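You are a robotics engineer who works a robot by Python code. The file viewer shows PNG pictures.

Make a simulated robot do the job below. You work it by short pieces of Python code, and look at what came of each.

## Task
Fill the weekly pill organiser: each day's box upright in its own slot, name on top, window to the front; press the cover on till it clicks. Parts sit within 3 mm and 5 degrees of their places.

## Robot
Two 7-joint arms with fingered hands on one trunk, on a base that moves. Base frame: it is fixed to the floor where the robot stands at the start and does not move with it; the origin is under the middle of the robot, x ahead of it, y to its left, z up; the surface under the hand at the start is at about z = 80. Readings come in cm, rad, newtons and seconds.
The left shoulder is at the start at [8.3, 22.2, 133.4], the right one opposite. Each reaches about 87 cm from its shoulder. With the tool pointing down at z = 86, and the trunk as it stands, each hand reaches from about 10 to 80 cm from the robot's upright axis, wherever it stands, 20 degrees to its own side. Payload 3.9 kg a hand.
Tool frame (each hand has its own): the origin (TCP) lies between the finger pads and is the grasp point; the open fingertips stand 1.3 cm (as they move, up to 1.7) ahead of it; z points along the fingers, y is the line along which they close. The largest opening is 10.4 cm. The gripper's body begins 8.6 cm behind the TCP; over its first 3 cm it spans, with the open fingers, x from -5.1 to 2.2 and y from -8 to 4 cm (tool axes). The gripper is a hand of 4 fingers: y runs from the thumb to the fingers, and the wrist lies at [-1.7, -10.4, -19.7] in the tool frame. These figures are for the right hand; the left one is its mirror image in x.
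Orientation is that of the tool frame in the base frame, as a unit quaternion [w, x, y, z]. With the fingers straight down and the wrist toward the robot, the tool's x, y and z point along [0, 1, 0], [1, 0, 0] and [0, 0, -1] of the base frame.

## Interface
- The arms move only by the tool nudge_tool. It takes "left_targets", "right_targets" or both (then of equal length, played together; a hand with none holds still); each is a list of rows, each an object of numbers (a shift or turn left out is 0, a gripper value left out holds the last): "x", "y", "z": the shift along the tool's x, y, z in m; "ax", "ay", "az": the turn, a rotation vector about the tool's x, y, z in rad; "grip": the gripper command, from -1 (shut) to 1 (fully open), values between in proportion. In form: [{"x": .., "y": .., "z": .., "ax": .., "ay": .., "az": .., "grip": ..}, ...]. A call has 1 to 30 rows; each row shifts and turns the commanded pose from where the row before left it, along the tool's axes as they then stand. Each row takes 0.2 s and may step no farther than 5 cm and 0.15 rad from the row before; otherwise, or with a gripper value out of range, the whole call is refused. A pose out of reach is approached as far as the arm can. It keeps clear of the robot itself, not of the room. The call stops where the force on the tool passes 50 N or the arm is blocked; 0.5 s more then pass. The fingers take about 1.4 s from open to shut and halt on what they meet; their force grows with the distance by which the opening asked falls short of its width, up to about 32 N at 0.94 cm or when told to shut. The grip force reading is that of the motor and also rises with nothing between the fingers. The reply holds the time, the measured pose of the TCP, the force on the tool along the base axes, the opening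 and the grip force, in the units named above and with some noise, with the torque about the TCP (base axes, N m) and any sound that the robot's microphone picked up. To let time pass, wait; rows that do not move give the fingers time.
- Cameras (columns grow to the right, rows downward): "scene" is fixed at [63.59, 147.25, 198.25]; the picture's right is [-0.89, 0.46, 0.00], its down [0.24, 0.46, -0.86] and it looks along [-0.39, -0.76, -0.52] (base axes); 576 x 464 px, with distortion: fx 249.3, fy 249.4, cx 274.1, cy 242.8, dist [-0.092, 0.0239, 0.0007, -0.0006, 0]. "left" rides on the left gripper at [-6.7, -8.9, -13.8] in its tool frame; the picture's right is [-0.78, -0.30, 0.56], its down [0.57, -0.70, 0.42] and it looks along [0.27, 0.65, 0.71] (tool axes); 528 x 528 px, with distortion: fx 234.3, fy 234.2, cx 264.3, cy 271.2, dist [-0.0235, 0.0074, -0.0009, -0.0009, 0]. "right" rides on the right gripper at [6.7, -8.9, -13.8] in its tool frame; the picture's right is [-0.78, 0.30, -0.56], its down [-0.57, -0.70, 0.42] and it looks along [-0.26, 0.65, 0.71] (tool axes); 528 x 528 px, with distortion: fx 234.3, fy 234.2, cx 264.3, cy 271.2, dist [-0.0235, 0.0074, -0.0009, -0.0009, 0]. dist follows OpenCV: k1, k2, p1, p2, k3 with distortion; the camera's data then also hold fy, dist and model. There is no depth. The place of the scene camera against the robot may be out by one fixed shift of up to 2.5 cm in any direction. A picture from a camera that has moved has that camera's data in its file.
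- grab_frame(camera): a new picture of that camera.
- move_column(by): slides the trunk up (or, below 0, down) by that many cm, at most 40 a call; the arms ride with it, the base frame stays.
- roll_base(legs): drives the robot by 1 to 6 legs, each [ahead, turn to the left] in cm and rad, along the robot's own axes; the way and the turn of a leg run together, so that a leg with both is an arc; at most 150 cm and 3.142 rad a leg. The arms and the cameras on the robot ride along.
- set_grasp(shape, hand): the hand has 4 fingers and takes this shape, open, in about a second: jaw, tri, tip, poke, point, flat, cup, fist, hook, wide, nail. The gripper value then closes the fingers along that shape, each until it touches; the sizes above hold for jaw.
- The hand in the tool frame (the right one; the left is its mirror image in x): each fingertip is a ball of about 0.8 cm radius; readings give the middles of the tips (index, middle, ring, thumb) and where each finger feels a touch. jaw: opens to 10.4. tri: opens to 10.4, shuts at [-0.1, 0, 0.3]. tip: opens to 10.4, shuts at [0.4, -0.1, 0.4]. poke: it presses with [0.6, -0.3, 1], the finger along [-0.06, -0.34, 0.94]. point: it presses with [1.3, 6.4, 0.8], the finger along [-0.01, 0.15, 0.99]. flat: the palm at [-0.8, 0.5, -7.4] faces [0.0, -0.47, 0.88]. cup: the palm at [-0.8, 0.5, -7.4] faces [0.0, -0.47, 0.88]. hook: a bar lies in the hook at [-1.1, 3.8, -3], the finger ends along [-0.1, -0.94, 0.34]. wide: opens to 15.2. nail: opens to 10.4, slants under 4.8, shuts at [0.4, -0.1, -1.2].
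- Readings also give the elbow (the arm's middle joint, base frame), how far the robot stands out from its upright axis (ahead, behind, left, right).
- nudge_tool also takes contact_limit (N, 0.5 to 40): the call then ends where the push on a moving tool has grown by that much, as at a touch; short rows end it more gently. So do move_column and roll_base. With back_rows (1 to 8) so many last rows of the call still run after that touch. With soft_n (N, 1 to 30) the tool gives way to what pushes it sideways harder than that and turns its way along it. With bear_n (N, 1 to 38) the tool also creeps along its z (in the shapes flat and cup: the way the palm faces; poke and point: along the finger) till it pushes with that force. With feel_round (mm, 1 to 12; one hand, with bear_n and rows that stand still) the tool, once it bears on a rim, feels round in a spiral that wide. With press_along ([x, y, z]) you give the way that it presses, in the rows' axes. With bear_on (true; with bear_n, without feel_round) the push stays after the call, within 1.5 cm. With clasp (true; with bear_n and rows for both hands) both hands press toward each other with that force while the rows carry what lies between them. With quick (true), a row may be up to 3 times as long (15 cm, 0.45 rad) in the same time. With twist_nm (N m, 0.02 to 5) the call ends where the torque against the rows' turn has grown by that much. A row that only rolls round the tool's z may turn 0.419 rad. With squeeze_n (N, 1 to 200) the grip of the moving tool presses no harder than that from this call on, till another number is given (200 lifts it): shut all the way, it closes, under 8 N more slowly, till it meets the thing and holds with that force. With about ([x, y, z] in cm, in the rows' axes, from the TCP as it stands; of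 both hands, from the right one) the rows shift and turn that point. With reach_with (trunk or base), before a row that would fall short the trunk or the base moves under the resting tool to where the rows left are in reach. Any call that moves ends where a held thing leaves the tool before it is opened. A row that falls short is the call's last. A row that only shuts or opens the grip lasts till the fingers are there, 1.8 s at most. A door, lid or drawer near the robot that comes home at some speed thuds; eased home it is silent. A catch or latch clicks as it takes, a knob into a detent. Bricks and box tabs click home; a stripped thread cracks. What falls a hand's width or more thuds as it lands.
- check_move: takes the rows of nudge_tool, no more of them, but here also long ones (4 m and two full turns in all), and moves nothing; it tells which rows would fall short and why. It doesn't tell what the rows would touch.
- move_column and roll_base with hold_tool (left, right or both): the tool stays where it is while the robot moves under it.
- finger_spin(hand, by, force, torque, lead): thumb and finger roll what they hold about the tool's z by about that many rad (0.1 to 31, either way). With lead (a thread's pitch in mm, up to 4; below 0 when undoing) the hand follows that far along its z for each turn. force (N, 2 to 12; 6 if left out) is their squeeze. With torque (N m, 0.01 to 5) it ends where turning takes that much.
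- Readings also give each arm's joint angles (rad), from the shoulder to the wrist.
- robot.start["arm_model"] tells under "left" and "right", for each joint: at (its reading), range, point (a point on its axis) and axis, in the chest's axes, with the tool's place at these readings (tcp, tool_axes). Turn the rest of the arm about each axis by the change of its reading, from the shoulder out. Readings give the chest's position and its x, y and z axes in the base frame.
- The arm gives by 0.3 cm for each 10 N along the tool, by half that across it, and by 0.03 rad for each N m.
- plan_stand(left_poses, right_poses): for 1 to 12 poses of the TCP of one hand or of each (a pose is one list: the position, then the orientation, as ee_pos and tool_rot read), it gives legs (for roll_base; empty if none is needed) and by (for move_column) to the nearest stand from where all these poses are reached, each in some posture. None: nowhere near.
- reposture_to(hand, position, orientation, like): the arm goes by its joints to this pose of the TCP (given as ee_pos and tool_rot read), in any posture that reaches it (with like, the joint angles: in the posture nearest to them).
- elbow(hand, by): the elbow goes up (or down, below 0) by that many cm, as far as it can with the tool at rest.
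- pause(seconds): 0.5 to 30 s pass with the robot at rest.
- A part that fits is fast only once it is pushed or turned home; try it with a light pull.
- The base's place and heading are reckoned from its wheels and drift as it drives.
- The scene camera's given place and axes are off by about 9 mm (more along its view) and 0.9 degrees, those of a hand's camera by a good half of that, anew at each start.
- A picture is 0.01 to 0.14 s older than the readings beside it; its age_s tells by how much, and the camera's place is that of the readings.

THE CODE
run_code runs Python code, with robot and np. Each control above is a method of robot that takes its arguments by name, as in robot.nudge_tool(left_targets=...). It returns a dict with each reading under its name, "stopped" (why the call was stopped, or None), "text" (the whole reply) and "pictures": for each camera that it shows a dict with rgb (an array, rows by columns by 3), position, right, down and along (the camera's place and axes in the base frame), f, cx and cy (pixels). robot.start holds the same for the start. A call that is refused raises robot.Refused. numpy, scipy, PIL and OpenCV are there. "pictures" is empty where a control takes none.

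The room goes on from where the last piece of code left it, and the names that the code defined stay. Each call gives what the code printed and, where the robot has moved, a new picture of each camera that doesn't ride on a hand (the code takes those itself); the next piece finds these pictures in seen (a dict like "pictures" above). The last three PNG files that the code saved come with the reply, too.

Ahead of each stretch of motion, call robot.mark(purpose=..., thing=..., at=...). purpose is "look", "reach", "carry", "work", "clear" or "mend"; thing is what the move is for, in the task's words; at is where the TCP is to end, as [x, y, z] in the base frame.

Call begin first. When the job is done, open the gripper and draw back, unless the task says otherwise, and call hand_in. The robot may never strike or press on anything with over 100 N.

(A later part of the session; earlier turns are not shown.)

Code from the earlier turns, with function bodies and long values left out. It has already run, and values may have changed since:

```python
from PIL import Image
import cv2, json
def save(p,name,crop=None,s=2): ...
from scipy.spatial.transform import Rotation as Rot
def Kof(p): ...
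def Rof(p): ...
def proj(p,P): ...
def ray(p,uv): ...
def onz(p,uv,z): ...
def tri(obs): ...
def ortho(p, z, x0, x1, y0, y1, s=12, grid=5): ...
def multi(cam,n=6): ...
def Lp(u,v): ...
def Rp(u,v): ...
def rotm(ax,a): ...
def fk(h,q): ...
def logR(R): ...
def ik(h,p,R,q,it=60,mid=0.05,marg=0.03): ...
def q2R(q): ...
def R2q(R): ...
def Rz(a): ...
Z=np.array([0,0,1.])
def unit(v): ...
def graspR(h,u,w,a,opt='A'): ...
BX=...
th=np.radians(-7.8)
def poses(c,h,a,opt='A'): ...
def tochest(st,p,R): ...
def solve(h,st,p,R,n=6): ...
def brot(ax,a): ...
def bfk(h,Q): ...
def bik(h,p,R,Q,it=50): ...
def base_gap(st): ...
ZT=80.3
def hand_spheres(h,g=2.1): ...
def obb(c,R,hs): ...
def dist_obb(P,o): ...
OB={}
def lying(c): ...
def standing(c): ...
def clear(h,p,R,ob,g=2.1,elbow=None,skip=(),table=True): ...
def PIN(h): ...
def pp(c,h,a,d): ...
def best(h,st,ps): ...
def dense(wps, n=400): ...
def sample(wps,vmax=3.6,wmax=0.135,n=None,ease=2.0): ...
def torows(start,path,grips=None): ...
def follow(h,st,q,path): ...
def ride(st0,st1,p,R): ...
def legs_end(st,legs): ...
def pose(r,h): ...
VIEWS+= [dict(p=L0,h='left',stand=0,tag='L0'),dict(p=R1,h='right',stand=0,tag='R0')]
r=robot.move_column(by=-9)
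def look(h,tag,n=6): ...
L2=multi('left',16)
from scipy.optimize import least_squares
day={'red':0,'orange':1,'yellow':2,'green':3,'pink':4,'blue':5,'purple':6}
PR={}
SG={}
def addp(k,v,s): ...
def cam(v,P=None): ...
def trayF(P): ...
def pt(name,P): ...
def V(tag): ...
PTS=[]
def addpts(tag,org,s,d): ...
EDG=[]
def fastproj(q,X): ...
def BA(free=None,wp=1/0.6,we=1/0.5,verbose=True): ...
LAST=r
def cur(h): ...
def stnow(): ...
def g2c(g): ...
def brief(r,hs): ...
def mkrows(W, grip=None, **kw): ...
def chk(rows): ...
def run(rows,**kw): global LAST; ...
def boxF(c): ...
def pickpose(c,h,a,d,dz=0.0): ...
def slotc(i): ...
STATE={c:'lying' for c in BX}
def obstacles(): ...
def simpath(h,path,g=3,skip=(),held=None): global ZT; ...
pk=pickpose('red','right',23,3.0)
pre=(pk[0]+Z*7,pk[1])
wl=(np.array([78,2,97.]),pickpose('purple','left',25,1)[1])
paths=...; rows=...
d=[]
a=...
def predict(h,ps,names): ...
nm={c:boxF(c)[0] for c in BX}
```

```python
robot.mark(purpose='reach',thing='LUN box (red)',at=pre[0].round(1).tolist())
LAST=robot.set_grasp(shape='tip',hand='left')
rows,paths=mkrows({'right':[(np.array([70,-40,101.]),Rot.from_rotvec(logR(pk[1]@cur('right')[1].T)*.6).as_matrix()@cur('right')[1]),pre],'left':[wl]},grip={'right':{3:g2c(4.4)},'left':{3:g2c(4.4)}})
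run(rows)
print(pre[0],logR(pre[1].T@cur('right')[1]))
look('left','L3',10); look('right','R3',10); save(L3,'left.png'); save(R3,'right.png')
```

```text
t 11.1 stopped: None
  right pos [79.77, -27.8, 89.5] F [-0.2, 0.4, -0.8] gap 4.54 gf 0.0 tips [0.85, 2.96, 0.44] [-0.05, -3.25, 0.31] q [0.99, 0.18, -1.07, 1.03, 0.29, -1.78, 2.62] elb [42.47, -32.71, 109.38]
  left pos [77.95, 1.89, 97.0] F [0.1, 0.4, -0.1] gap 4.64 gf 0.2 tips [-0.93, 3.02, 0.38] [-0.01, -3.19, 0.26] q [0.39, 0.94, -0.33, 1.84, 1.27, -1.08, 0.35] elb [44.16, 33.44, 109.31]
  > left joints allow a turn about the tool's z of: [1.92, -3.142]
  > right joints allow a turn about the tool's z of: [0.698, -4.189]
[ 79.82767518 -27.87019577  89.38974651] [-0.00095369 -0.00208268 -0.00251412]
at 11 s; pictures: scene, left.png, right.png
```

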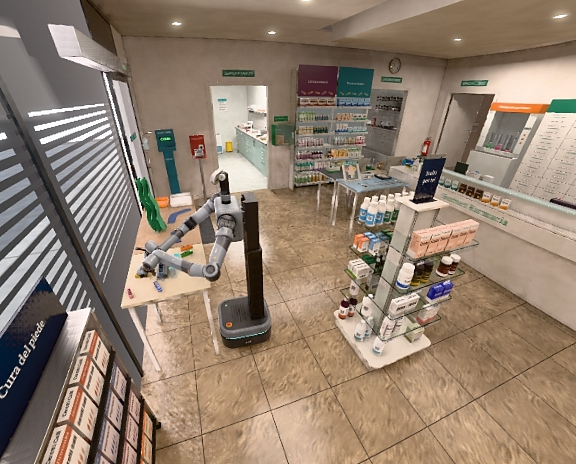

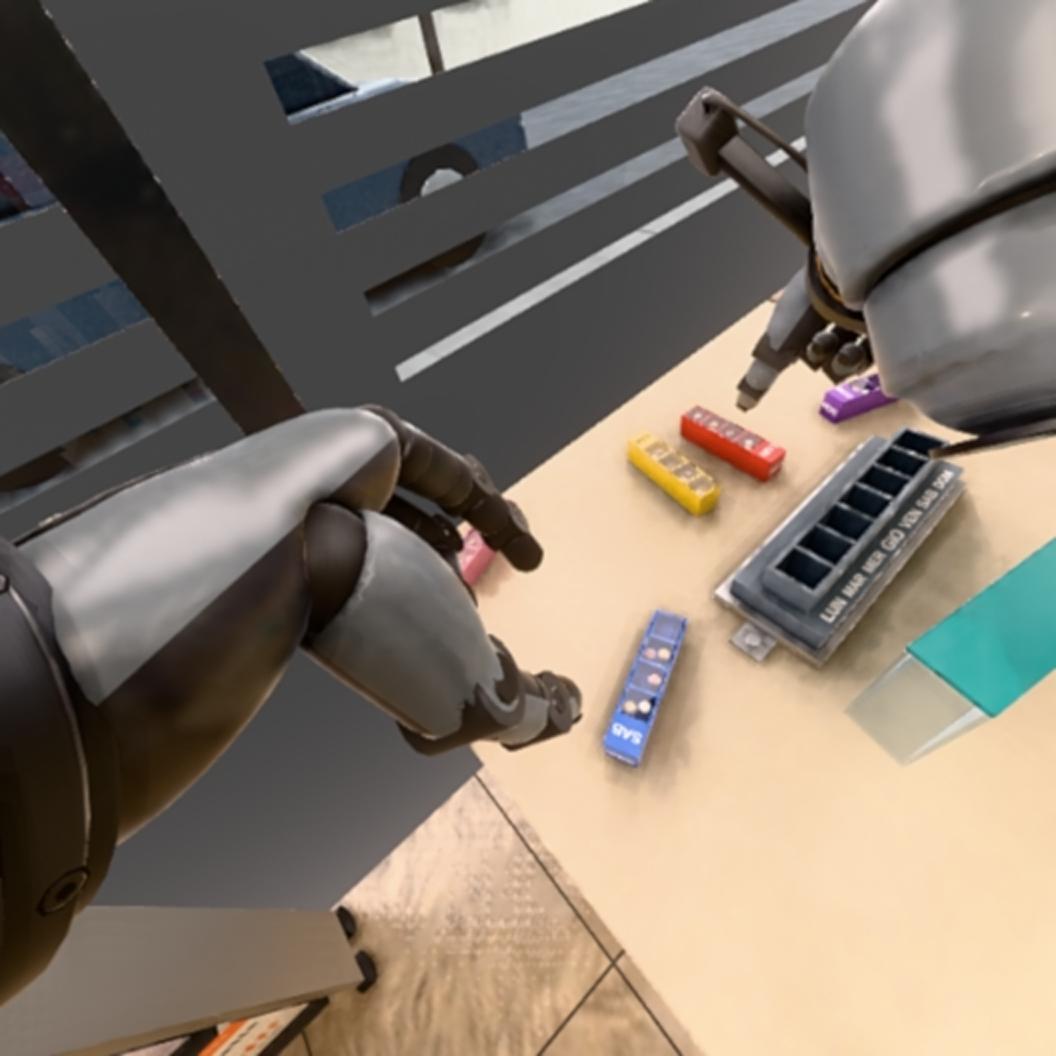

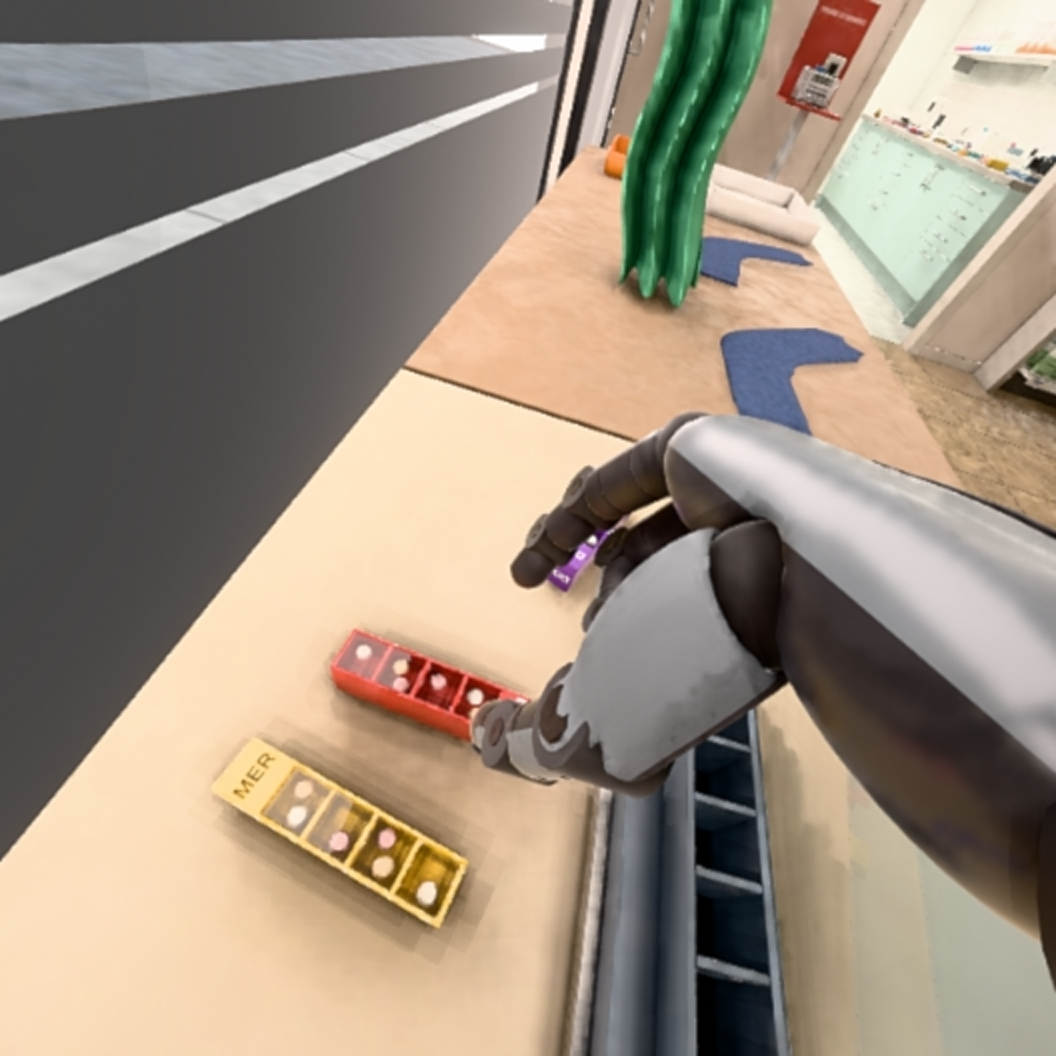

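```python
def cuboid_edges(f):
    E=[]
    for a in(-1,1):
        for z in(0,1): E.append((f(a,-1,z),f(a,1,z))); E.append((f(-1,a,z),f(1,a,z)))
        for b in(-1,1): E.append((f(a,b,0),f(a,b,1)))
    return E
def model_edges(objs):
    E=[]
    for k in objs:
        if k=='slot':
            for i in range(7):
                for a in(-1,1): E.append((('slot',i,a,-1),('slot',i,a,1))); E.append((('slot',i,-1,a),('slot',i,1,a)))
        else: E+=cuboid_edges(lambda a,b,z:(k,a,b,z))
    return E
def overlay(tag,crop,s,name,objs=None,extra=None,lines=True):
    v=V(tag); q=cam(v); im=v['p']['rgb'][crop[1]:crop[3],crop[0]:crop[2]]
    im=cv2.resize(np.ascontiguousarray(im),None,fx=s,fy=s,interpolation=cv2.INTER_CUBIC)
    if objs is None: objs=[c for c in BX if STATE[c]=='lying']+['slot','block','cover','plinth','plate']
    segs=[(pt(a,PR),pt(b,PR)) for a,b in model_edges(objs)]+(extra or [])
    for A,B in segs:
        X=A+np.outer(np.linspace(0,1,9),B-A)
        if ((X-q['position'])@q['along']).min()<2: continue
        uv=(fastproj(q,X)-crop[:2]+.5)*s-.5
        if np.abs(uv).max()>5000: continue
        if lines: cv2.polylines(im,[(uv*16).astype(np.int32)],False,(0,255,0),1,cv2.LINE_AA,4)
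        else:
            for w in uv[[0,-1]]: cv2.circle(im,tuple((w*16).astype(int).tolist()),32,(0,255,0),-1,cv2.LINE_AA,4)
    Image.fromarray(im).save(name)
overlay('R3',(90,290,410,528),4,'right.png',lines=False); overlay('L3',(290,170,528,400),5,'left.png',lines=False)
```

```text
at 11 s; pictures: right.png, left.png
```

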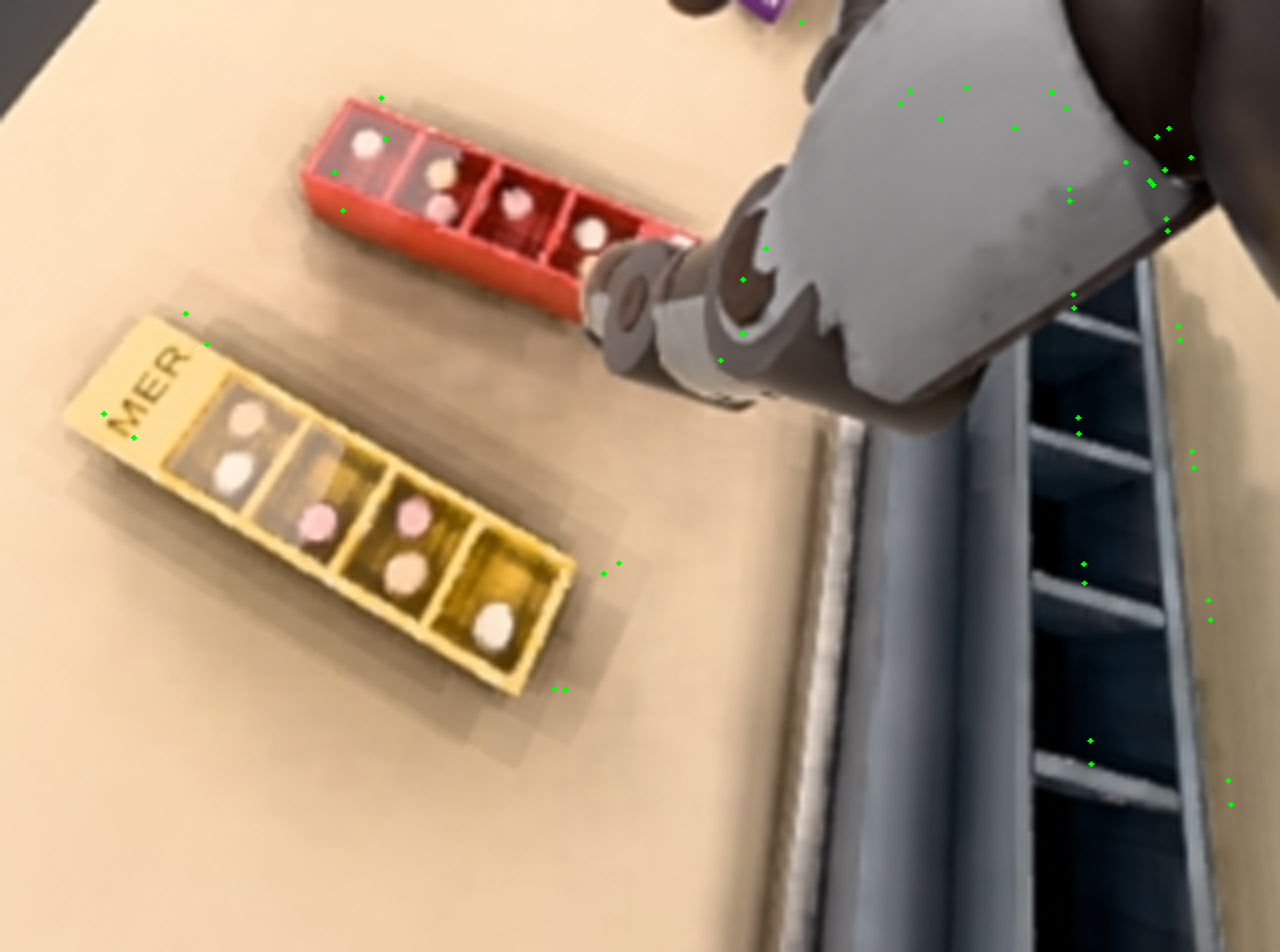

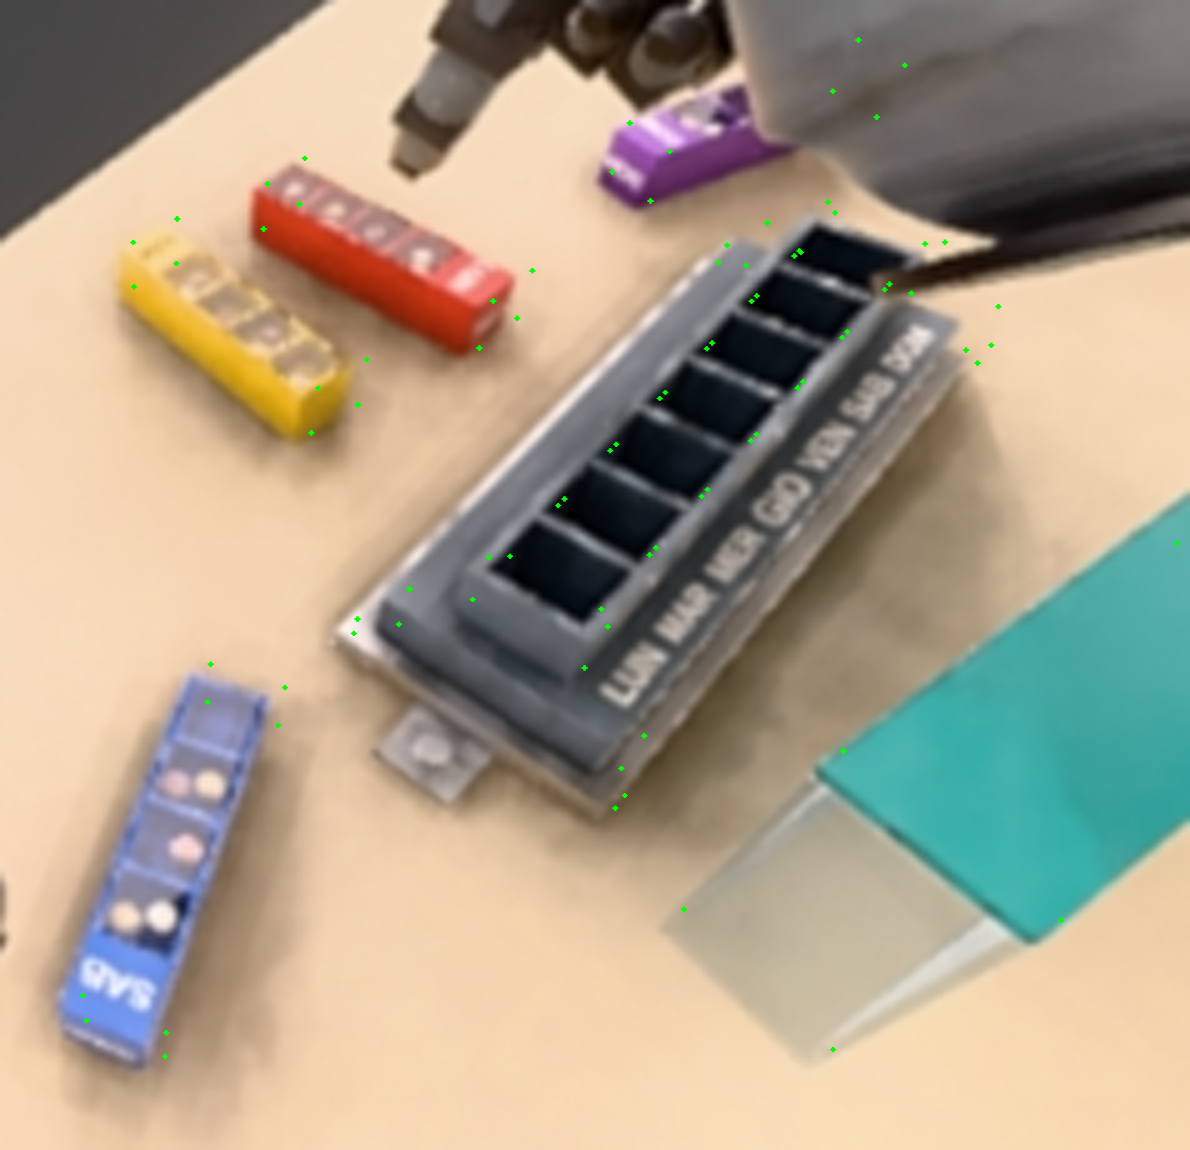

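```python
addpts('R3',(90,290),4,{('red',-1,1,1):(349,98),('red',-1,-1,1):(301,174),('red',-1,-1,0):(311,211),('yellow',1,-1,1):(150,314),('yellow',1,1,1):(63,415),('yellow',-1,-1,1):(577,563),('yellow',-1,1,1):(517,696),
 ('slot',1,1,-1):(1035,752),('slot',1,-1,-1):(1177,790),('slot',2,1,1):(1035,752),('slot',3,1,1):(1033,571),('slot',3,-1,1):(1161,608),('slot',4,1,1):(1032,424),('slot',4,-1,1):(1149,459)})
PTS=[p for p in PTS if not(p[0]=='R3' and p[1][:2]==('slot',1))]
addpts('R3',(90,290),4,{('slot',2,-1,1):(1177,790),('slot',1,1,-1):(1036,775),('slot',1,-1,-1):(1179,811),('slot',2,1,-1):(1033,590),('slot',2,-1,-1):(1163,627)})
addpts('L3',(290,170),5,{('red',-1,1,1):(292,165),('red',-1,-1,1):(252,191),('red',-1,-1,0):(251,236),('red',1,-1,0):(462,357),('red',1,-1,1):(474,310),('red',1,1,1):(516,279),
 ('yellow',1,1,1):(119,251),('yellow',1,1,0):(121,296),('yellow',-1,1,0):(293,442),('yellow',-1,-1,1):(351,368),('yellow',-1,1,1):(300,397),
 ('blue',-1,-1,1):(193,674),('blue',-1,1,1):(270,697),('blue',1,-1,1):(60,1008),('blue',1,1,1):(145,1045),('blue',1,1,0):(146,1068),('purple',1,-1,1):(615,131),('purple',1,-1,0):(598,180),('purple',1,1,0):(636,209),
 ('cover',1,1,1):(815,771),('cover',-1,1,1):(1035,942),('cover',1,1,0):(661,926),('cover',-1,1,0):(808,1067),('block',1,1,1):(467,569),('block',-1,1,1):(584,640),('block',1,-1,1):(812,212),('slot',0,1,1):(488,569),('slot',0,-1,1):(579,624),('slot',6,1,-1):(819,222),
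 ('plate',1,1,1):(336,630),('plate',-1,1,1):(603,808),('plinth',1,1,1):(386,601),('plinth',-1,-1,1):(961,319)})
s=BA()
def outl(th=1.2):
    for t,n,uv in PTS:
        e=fastproj(cam(V(t)),pt(n,PR)[None])[0]-uv
        if np.linalg.norm(e)>th: print(t,n,e.round(1))
outl()
overlay('R3',(90,290,410,528),4,'right.png'); overlay('L3',(290,170,528,400),5,'left.png')
```

```text
rms 0.82 leftt0=0.085(0.181) leftr0=0.010(0.002) leftt1=0.104(0.151) leftr1=-0.005(0.002) leftt2=0.217(0.086) leftr2=-0.009(0.003) rightt0=-0.135(0.111) rightr0=-0.001(0.002) rightt1=-0.024(0.138) rightr1=-0.003(0.003) rightt2=1.069(0.097) rightr2=-0.010(0.003) st0_0=-0.119(0.099) st0_1=0.044(0.049) st0_2=-0.001(0.001) zt=80.154(0.137) tx=70.774(0.130) ty=-23.302(0.068) ta=-0.150(0.004) th=4.658(0.054) pitch=2.575(0.009) sw=2.285(0.023) sd=2.514(0.026) wall=0.339(0.028) ph=2.444(0.106) pf=3.418(0.118) pb=3.162(0.082) pl=9.924(0.073) bh=0.797(0.081) bf=4.076(0.051) bb=3.981(0.056) bl=10.672(0.042) L=9.916(0.030) W=2.108(0.022) H=2.239(0.040) cx=60.926(0.158) cy=-18.705(0.097) ca=-0.354(0.005) cL=19.078(0.088) cW=3.905(0.036) cH=8.686(0.069) redx=82.816(0.104) redy=-28.582(0.059) reda=2.911(0.005) orangex=47.910(0.103) orangey=-45.203(0.151) orangea=3.118(0.007) yellowx=85.458(0.124) yellowy=-22.587(0.071) yellowa=-0.349(0.005) greenx=49.668(0.130) greeny=-35.927(0.154) greena=-2.900(0.014) bluex=76.406(0.191) bluey=-4.353(0.089) bluea=1.806(0.006) purplex=74.544(0.077) purpley=-41.602(0.064) purplea=1.026(0.010) pinkx=94.571(0.195) pinky=-6.405(0.121) pinka=-1.409(0.016)
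L2 ('slot', 0, 1, -1) [-1.2  0.3]
L2 ('slot', 0, -1, -1) [1.4 0.4]
L2 ('slot', 3, -1, -1) [1.  1.6]
L2 ('slot', 4, 1, 1) [-2.2 -0.6]
L2 ('yellow', -1, -1, 1) [-1.2 -0.8]
L2 ('yellow', 1, 1, 1) [0.1 2. ]
L2 ('purple', 1, 1, 1) [ 2.3 -1.3]
L2 ('blue', -1, 1, 1) [0.5 1.6]
R2 ('yellow', -1, -1, 1) [-1.3  1.2]
R2 ('yellow', -1, -1, 0) [-1.7 -0.8]
R2 ('purple', -1, 1, 1) [ 1.2 -0.7]
L0 ('blue', 1, 1, 1) [-0.7 -1. ]
R0 ('cover', -1, 1, 0) [-1.1 -1.7]
at 11 s; pictures: right.png, left.png
```

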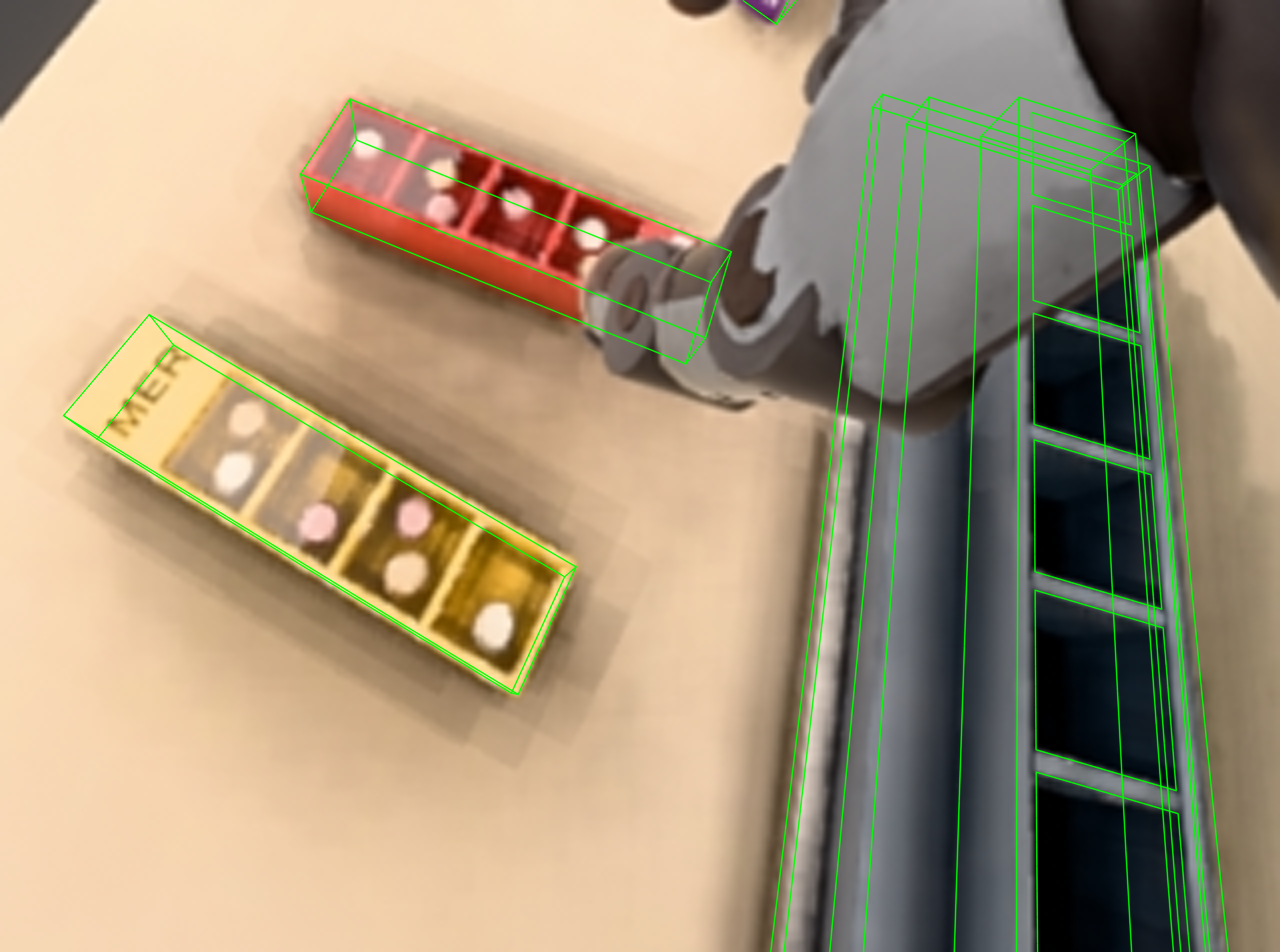

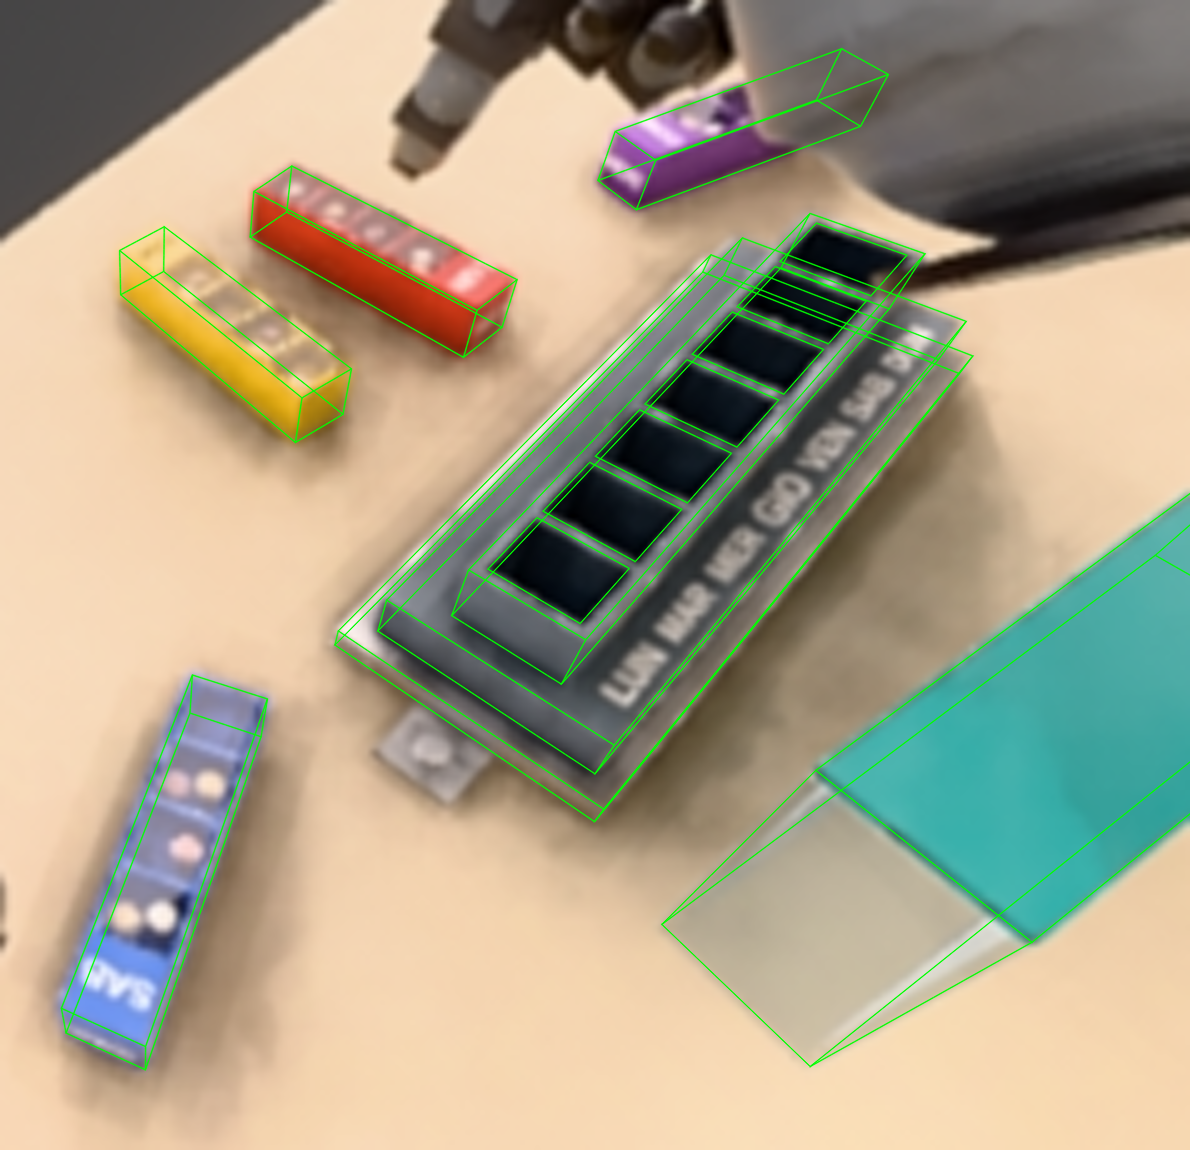

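```python
PTS=[p for p in PTS if np.linalg.norm(fastproj(cam(V(p[0])),pt(p[1],PR)[None])[0]-p[2])<1.25]
s=BA(verbose=False); print({k:round(PR[k],3) for k in['zt','redx','redy','reda','tx','ty','ta','L','W','H','rightt2']})
def PIN(h): return np.array([0.38 if h=='right' else -0.42,-0.1,0.37])
EAX={'right':unit([0.8,3.5,0.11]),'left':unit([-0.85,3.5,0.11])}
def Rcorr(h):
    e=EAX[h]; v=np.cross(e,[0,1,0]); return rotm(unit(v),np.arcsin(np.linalg.norm(v)))
def pickpose(c,h,a,d,dz=0.0):
    m,u=boxF(c); R=graspR(h,u,Z,np.radians(a),'B')@Rcorr(h); return m+u*(PR['L']/2-d)+Z*dz-R@PIN(h),R
def placepose(c,h,a,d,up):
    o,Rt=trayF(PR); R=graspR(h,Z,-Rt[:,0],np.radians(a),'B')@Rcorr(h)
    return np.r_[slotc(day[c])[:2],PR['zt']+1.0+PR['L']-d+up]-R@PIN(h),R
_hs=hand_spheres
def hand_spheres(h,g=2.1):
    S=_hs(h,g); S[-1,3]=1.8; sg=1 if h=='right' else -1
    return np.r_[S[:-2],[[2.5*sg,-8.5,-15,1.2],[4.6*sg,-8.8,-14.4,1.0]],S[-2:]]
ob=obstacles(); ZT=PR['zt']
for a,d in [(23,3),(28,2),(30,2),(30,2.5),(33,2.5),(35,3),(30,1.2)]:
    print(a,d,clear('right',*pickpose('red','right',a,d),ob,4.4,None,('red',)),clear('right',*placepose('red','right',a,d,0.5),ob,3.1,None,('red',)))
pk=pickpose('red','right',30,2.3)
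rows,paths=mkrows({'right':[(pk[0]+Z*2.5,pk[1]),pk]},vmax=2.0,wmax=0.08); simpath('right',paths['right'],4.4,('red',)); chk(rows)
```

```text
{'zt': 80.18, 'redx': 82.816, 'redy': -28.601, 'reda': 2.911, 'tx': 70.777, 'ty': -23.322, 'ta': -0.149, 'L': 9.903, 'W': 2.101, 'H': 2.237, 'rightt2': 1.073}
23 3 [(1.2, 'plinth', 12), (1.2, 'yellow', 5), (1.3, 'tray', 13)] [(0.7, 'cover', 7), (2.8, 'tray', 4), (4.5, 'table', 24)]
28 2 [(-0.1, 'tray', 13), (0.1, 'plinth', 12), (1.3, 'yellow', 5)] [(1.2, 'cover', 24), (3.8, 'tray', 4), (6.1, 'plinth', 4)]
30 2 [(-0.2, 'plinth', 12), (-0.2, 'tray', 13), (1.3, 'yellow', 5)] [(1.3, 'cover', 24), (3.8, 'tray', 4), (6.1, 'plinth', 4)]
30 2.5 [(0.1, 'plinth', 12), (0.3, 'tray', 13), (1.2, 'yellow', 5)] [(1.3, 'cover', 24), (3.3, 'tray', 4), (5.6, 'plinth', 4)]
33 2.5 [(-0.1, 'plinth', 12), (0.1, 'tray', 13), (1.2, 'yellow', 5)] [(1.4, 'cover', 24), (3.4, 'tray', 4), (5.6, 'plinth', 4)]
35 3 [(0.2, 'plinth', 12), (0.4, 'tray', 14), (1.2, 'yellow', 5)] [(1.4, 'cover', 24), (2.9, 'tray', 4), (5.1, 'plinth', 4)]
30 1.2 [(-1.0, 'tray', 13), (-0.2, 'plinth', 12), (1.4, 'yellow', 5)] [(1.6, 'cover', 24), (4.6, 'tray', 4), (6.9, 'plinth', 4)]
right sim worst margin (np.float64(0.22), 6, 0) err 0.01 q [ 0.9 -0.2 -0.6  0.5 -0.2 -1.5  2.8] elbow [ 41. -24. 107.] clear ((-0.0, 'plinth', 12), 7)
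CHECK 8 rows: every row is in reach
at 11 s; pictures: scene
```

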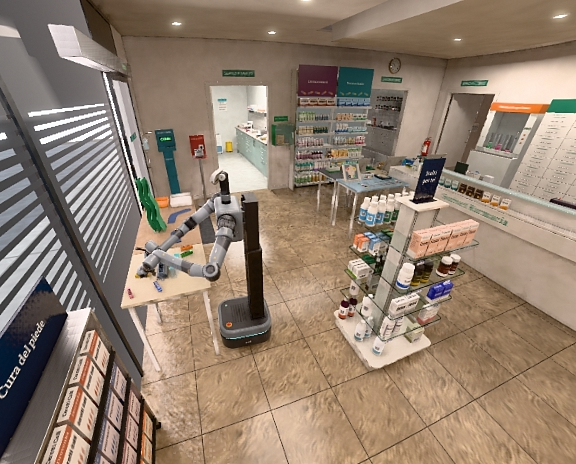

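```python
pk=pickpose('red','right',25,3.2,0.1)
robot.mark(purpose='reach',thing='LUN box (red)',at=pk[0].round(1).tolist())
rows,paths=mkrows({'right':[(pk[0]+Z*3,pk[1]),pk]},vmax=2.0,wmax=0.08); simpath('right',paths['right'],4.4,('red',))
run(rows,contact_limit=6)
print(pk[0],logR(pk[1].T@cur('right')[1]))
look('right','R4',10); look('left','L4',10)
overlay('R4',(90,200,410,528),3,'right.png',lines=False); overlay('L4',(290,150,450,290),7,'left.png',lines=False)
```

```text
right sim worst margin (np.float64(0.18), 7, 7) err 0.02 q [ 1.1 -0.2 -1.3  0.3  0.6 -1.4  2.8] elbow [ 44. -23. 111.] clear ((1.2, 'plinth', 12), 7)
t 15.1 stopped: None
  right pos [80.54, -28.14, 81.52] F [0.8, 0.8, 0.8] gap 4.54 gf 0.2 tips [0.85, 2.96, 0.44] [-0.05, -3.25, 0.31] q [1.16, -0.14, -1.45, 0.3, 0.76, -1.43, 2.84] elb [43.6, -22.88, 111.65]
  > right joints allow a turn about the tool's z of: [0.0, 0.0]
[ 80.61199128 -28.08469334  81.56931704] [0.00157092 0.00248671 0.00120836]
at 15 s; pictures: scene, right.png, left.png
```

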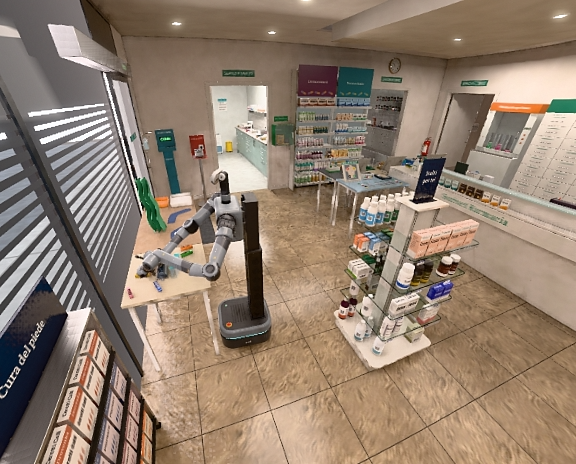

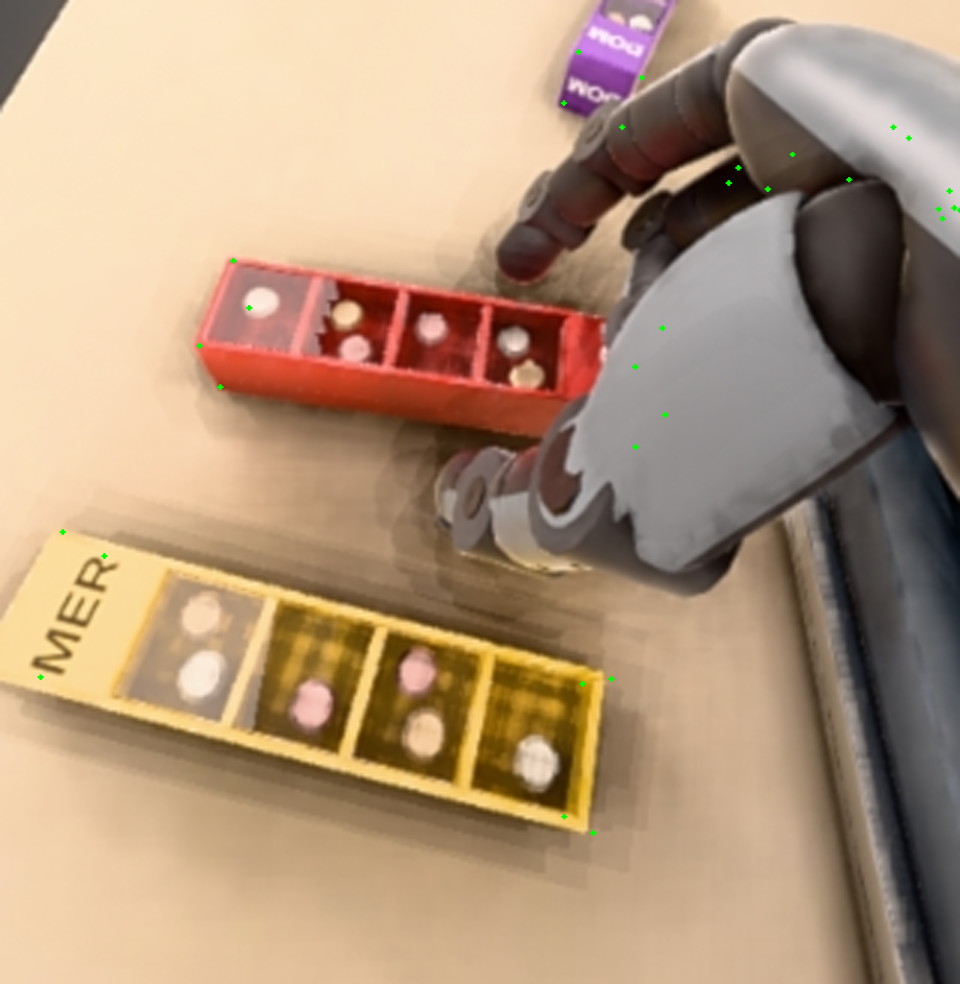

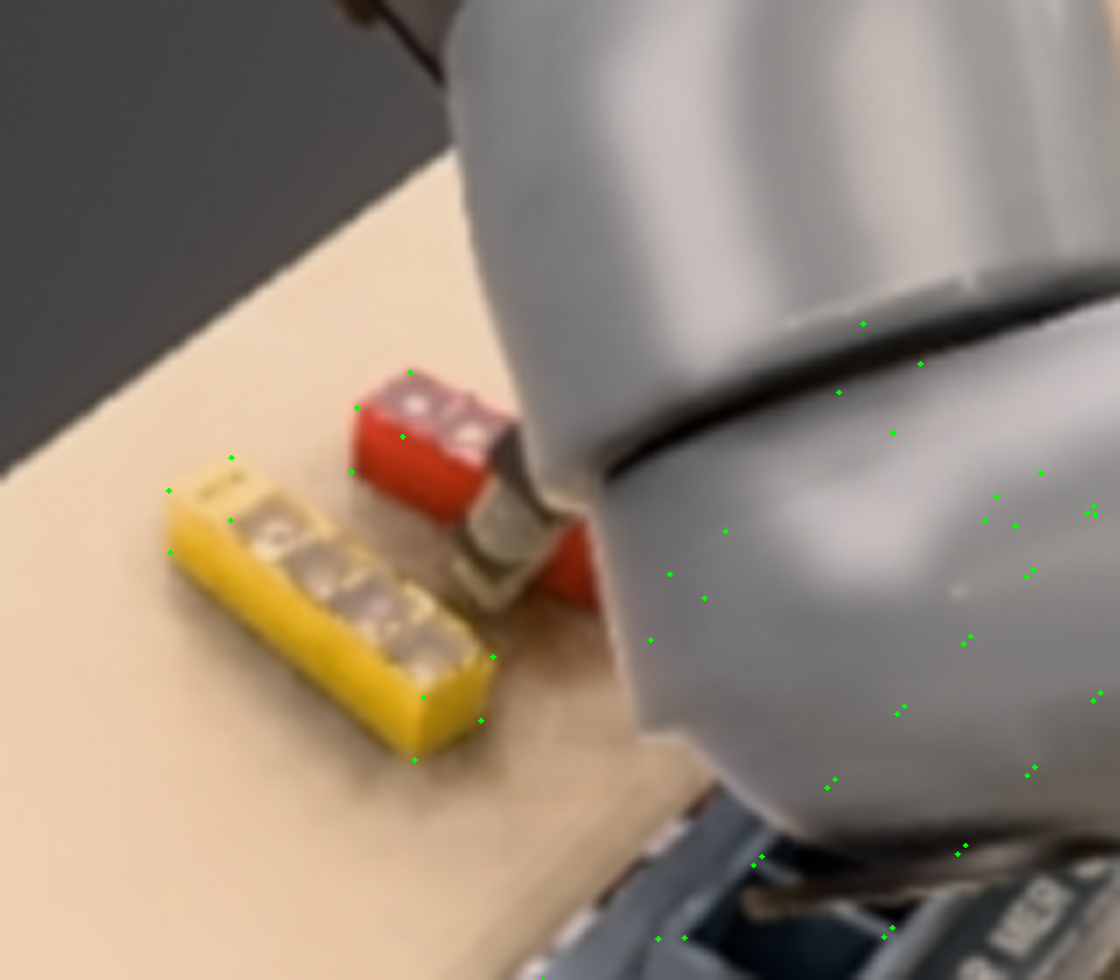

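```python
addpts('R4',(90,200),3,{('red',-1,1,1):(231,260),('red',-1,-1,1):(198,346),('red',-1,-1,0):(220,388),('yellow',1,-1,1):(61,530),('yellow',-1,-1,1):(605,674),('yellow',-1,1,1):(588,830),('purple',1,-1,0):(560,103),('purple',1,-1,1):(575,52)})
LAST=robot.nudge_tool(right_targets=[{'grip':-1}],squeeze_n=12); brief(LAST,['right'])
look('right','R5',10)
overlay('R5',(120,240,360,420),5,'right.png',objs=['red'])
```

```text
t 17.0 stopped: None
  right pos [80.5, -28.14, 81.51] F [0.7, 0.4, 0.0] gap 1.8 gf 11.8 tips [0.81, 1.23, 0.4] [-0.11, -1.81, 0.18] q [1.16, -0.14, -1.45, 0.3, 0.76, -1.44, 2.84] elb [43.6, -22.88, 111.65]
  > left_mean force: [0.13, 0.14, -0.18]
  > right_mean force: [0.12, 0.04, 0.07]
  > right_touch: [[0.54, 0.78, 0.46], -, -, [-0.07, -1.39, 0.24]]
  > right joints allow a turn about the tool's z of: [0.0, 0.0]
at 17 s; pictures: scene, right.png
```

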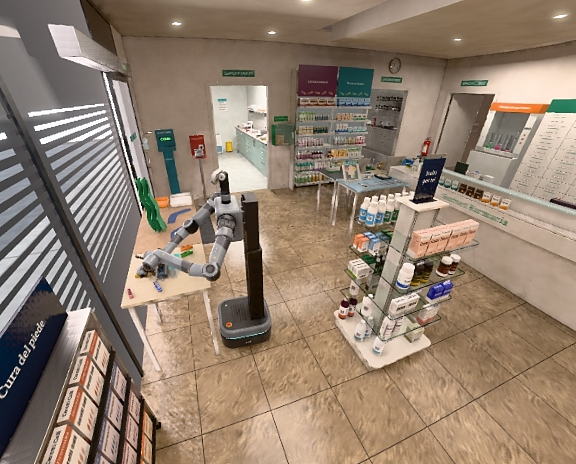

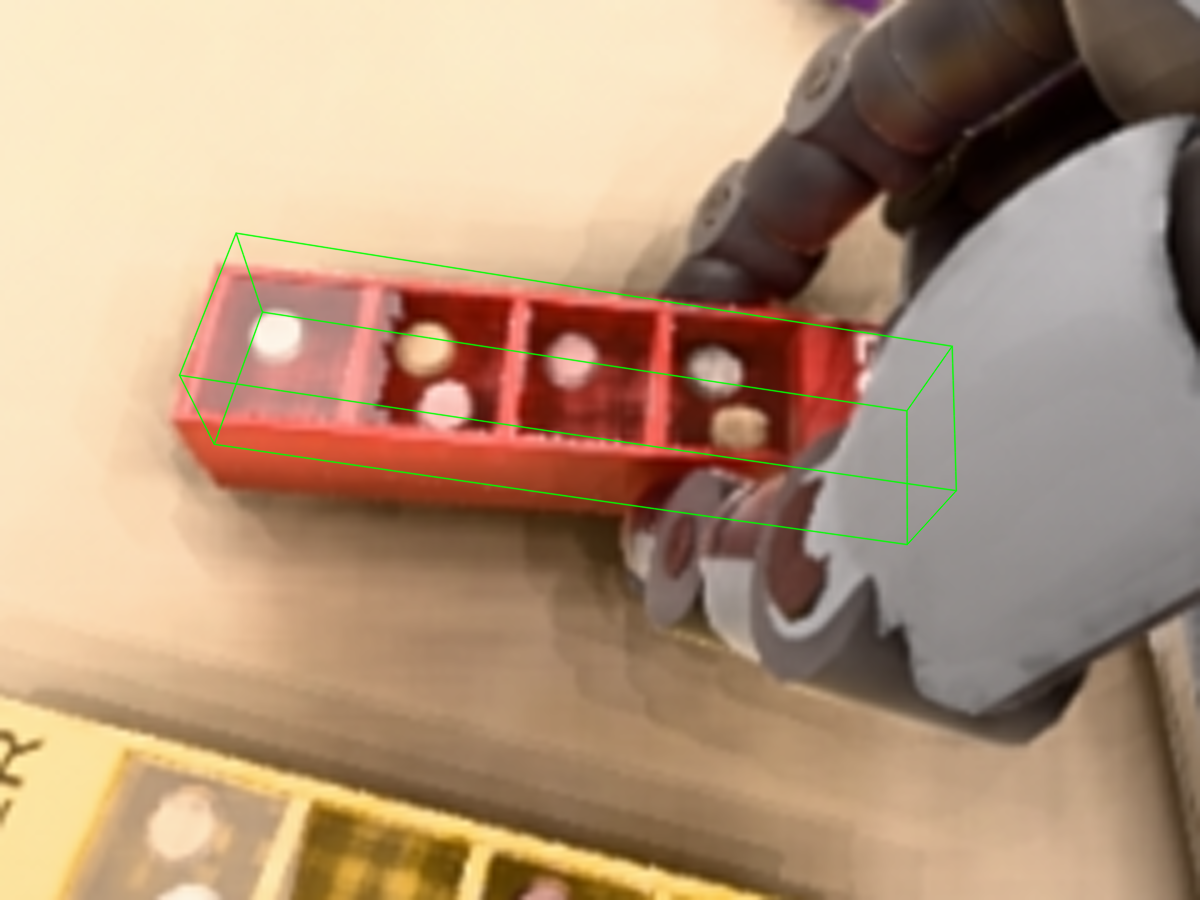

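```python
from scipy.ndimage import map_coordinates
def labim(v):
    if 'lab' not in v: v['lab']=cv2.cvtColor(v['p']['rgb'].astype(np.float32)/255,cv2.COLOR_RGB2Lab)
    return v['lab']
def measure(v,q,A,B,ts,rad=2.5,wts=(0.5,1,1),thr=2.0,sign=None,mask=None):
    X=A+np.outer(ts,B-A); uv=fastproj(q,X); d=fastproj(q,X+(B-A)*1e-3)-uv; d/=np.linalg.norm(d,axis=1)[:,None]; n=np.c_[-d[:,1],d[:,0]]
    im=labim(v); o=np.arange(-rad-1,rad+1.01,0.25); keep=[];out=[]
    for i in range(len(ts)):
        if uv[i].min()<rad+2 or uv[i].max()>525-rad: continue
        if mask is not None and mask[int(uv[i,1]),int(uv[i,0])]: continue
        G=uv[i]+o[:,None,None]*n[i]+np.array([-1,0,1])[None,:,None]*d[i]
        prof=np.stack([map_coordinates(im[...,c],[G[...,1],G[...,0]],order=1).mean(1)*wts[c] for c in range(3)],1)
        g=prof[4:]-prof[:-4]; oo=o[2:-2]
        m=np.linalg.norm(g,axis=1) if sign is None else g[:,0]*sign[0]*np.sign((fastproj(q,(X[i]+sign[1]*0.05)[None])[0]-uv[i])@n[i])
        pk_=[j for j in range(2,len(m)-2) if m[j]>=m[j-1] and m[j]>m[j+1] and m[j]>thr]
        if not pk_: continue
        j=max(pk_,key=lambda j:m[j]*np.exp(-(oo[j]/rad)**2*0.7))
        w=np.clip(m[j-2:j+3]-0.6*m[j],0,None); x=(w*oo[j-2:j+3]).sum()/w.sum()
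        keep.append(i); out.append(uv[i]+n[i]*x)
    return np.array(ts)[keep],np.array(out).reshape(-1,2),n[keep]
def bl(n): return np.array([n[0]*PR['L']/2,n[1]*PR['W']/2,(n[2]-.5)*PR['H']])
BE=cuboid_edges(lambda a,b,z:(a,b,z))
def vis_edges(c,Rb,campos,hs):
    loc=Rb.T@(campos-c); out=[]
    for a,b in BE:
        A=np.array([a[0],a[1],2*a[2]-1]); B=np.array([b[0],b[1],2*b[2]-1]); ax=[i for i in range(3) if A[i]==B[i]]
        mg=[(loc[i]*A[i]-hs[i])/np.linalg.norm(loc) for i in ax]; nv=sum(m>0 for m in mg)
        if nv==1 or (nv==2 and min(mg)>0.15): out.append((a,b,nv))
    return out
HELD={}
def fit_held(h,tags,tool,umax,rads=(6,3,2,1.5),prior=None,pts=(),masks={},verbose=True,inner=True):
    # HELD[h]=dict(c,R in tool frame, pin = pinch point in box frame, pinT = pinch point in tool frame)
    Hd=HELD[h]; p,R=tool; x=np.zeros(6); c0,R0=Hd['c'],Hd['R']; hs=np.array([PR['L'],PR['W'],PR['H']])/2
    def bp(x):
        Rb=R0@Rot.from_rotvec(x[3:]).as_matrix(); pin=c0+R0@Hd['pin']+R0@x[:3]; return pin-Rb@Hd['pin'],Rb
    qs={t:cam(V(t)) for t in set(list(tags)+[a[0] for a in pts])}
    for rad in rads:
        c,Rb=bp(x); cw=p+R@c; Rw=R@Rb; M=[]
        if rad>0:
          for t in tags:
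            for a,b,nv in vis_edges(cw,Rw,qs[t]['position'],hs):
                A,B=bl(a),bl(b)
                if nv==2 and (rad>3 or not inner): continue
                ln=np.linalg.norm(np.diff(fastproj(qs[t],cw+np.array([A,B])@Rw.T),axis=0)); ts=np.linspace(2.5/ln,1-2.5/ln,max(2,int(ln/2.5))) if ln>7 else []
                ts=[tt for tt in ts if (A+(B-A)*tt)[0]<umax]
                if not ts: continue
                tt,uv,nn=measure(V(t),qs[t],cw+Rw@A,cw+Rw@B,np.array(ts),rad,mask=masks.get(t),wts=(0.35,1,1))
                if len(tt): M.append((t,A+np.outer(tt,B-A),uv,nn,(1 if nv==1 else .5)*min(1,np.sqrt(10/len(tt)))))
        def res(x):
            c,Rb=bp(x); out=[]
            for t,Xl,uv,nn,w in M: out.append(((fastproj(qs[t],p+(c+Xl@Rb.T)@R.T)-uv)*nn).sum(1)*w/0.4)
            for t,n,uv in pts: out.append((fastproj(qs[t],(p+R@(c+Rb@bl(n)))[None])[0]-uv)/(0.5 if rad==0 else 1.0))
            pin=Rb.T@(Hd['pinT']-c)
            out.append((pin-Hd['pin0'])/np.array([0.2,0.1,0.12])); out.append(x[3:]/0.15)
            return np.concatenate(out)
        s=least_squares(res,x,loss='soft_l1'); x=s.x
    c,Rb=bp(x); Hd['c'],Hd['R']=c,Rb; Hd['pin']=Rb.T@(Hd['pinT']-c); Hd['M']=M
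    if verbose: print('fit n',len(s.fun),'rms',np.sqrt(np.mean(s.fun**2)).round(2),'dx',x[:3].round(2),'drot deg',np.degrees(x[3:]).round(1),'pin',Hd['pin'].round(2),'pin0',Hd['pin0'].round(2))
def start_held(h,c):
    p,R=cur(h); m,u=boxF(c); Rb=R.T@Rz(PR[c+'a']); cc=R.T@(m-p); T=np.array(LAST[h+'_fingertips']); pinT=(T[0]+T[3])/2
    pin=Rb.T@(pinT-cc); cc=cc+Rb@np.array([0,pin[1],0]); pin[1]=0
    HELD[h]=dict(c=cc,R=Rb,pin=pin,pin0=pin.copy(),pinT=pinT,name=c); STATE[c]='held'
def heldsegs(h,tool=None):
    p,R=tool or cur(h); Hd=HELD[h]; f=lambda n:p+R@(Hd['c']+Hd['R']@bl(n)); return [(f(a),f(b)) for a,b in BE]
def heldpts(h):
    Hd=HELD[h]; return np.array([Hd['c']+Hd['R']@bl((a,b,z)) for a in np.linspace(-1,1,6) for b in(-1,1) for z in(0,1)])
def cp(tag,org,s,d): return [(tag,n,np.array([org[0]+(u+.5)/s-.5,org[1]+(v+.5)/s-.5])) for n,(u,v) in d.items()]
s=BA(verbose=False); print({k:round(PR[k],3) for k in['zt','redx','redy','reda','tx','ty','ta','L','W','H','rightt2']})
start_held('right','red')
fit_held('right',['R5'],cur('right'),0.3,rads=(0,2.5,1.5),pts=cp('R5',(120,240),5,{(-1,1,1):(219,266),(-1,-1,1):(172,421),(-1,-1,0):(218,488)}))
Hd=HELD['right']; print(Hd['c'],Hd['R'].round(3), (cur('right')[1]@Hd['R']).round(3), cur('right')[0]+cur('right')[1]@Hd['c'])
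overlay('R5',(120,240,360,420),5,'right.png',objs=[],extra=heldsegs('right'))
```

```text
{'zt': 80.14, 'redx': 82.805, 'redy': -28.619, 'reda': 2.912, 'tx': 70.742, 'ty': -23.338, 'ta': -0.148, 'L': 9.896, 'W': 2.117, 'H': 2.238, 'rightt2': 1.084}
fit n 126 rms 0.68 dx [ 0.18 -0.13  0.67] drot deg [-0.3 -2.5  3.5] pin [ 1.66  0.15 -0.51] pin0 [1.86 0.   0.15]
[ 1.94551274 -0.92185672  0.5916281 ] [[-0.847  0.275  0.456]
 [ 0.272  0.959 -0.075]
 [-0.458  0.061 -0.887]] [[-0.985 -0.168  0.041]
 [ 0.168 -0.986 -0.013]
 [ 0.043 -0.006  0.999]] [ 82.70599664 -28.20101906  81.84870186]
at 17 s; pictures: right.png
```

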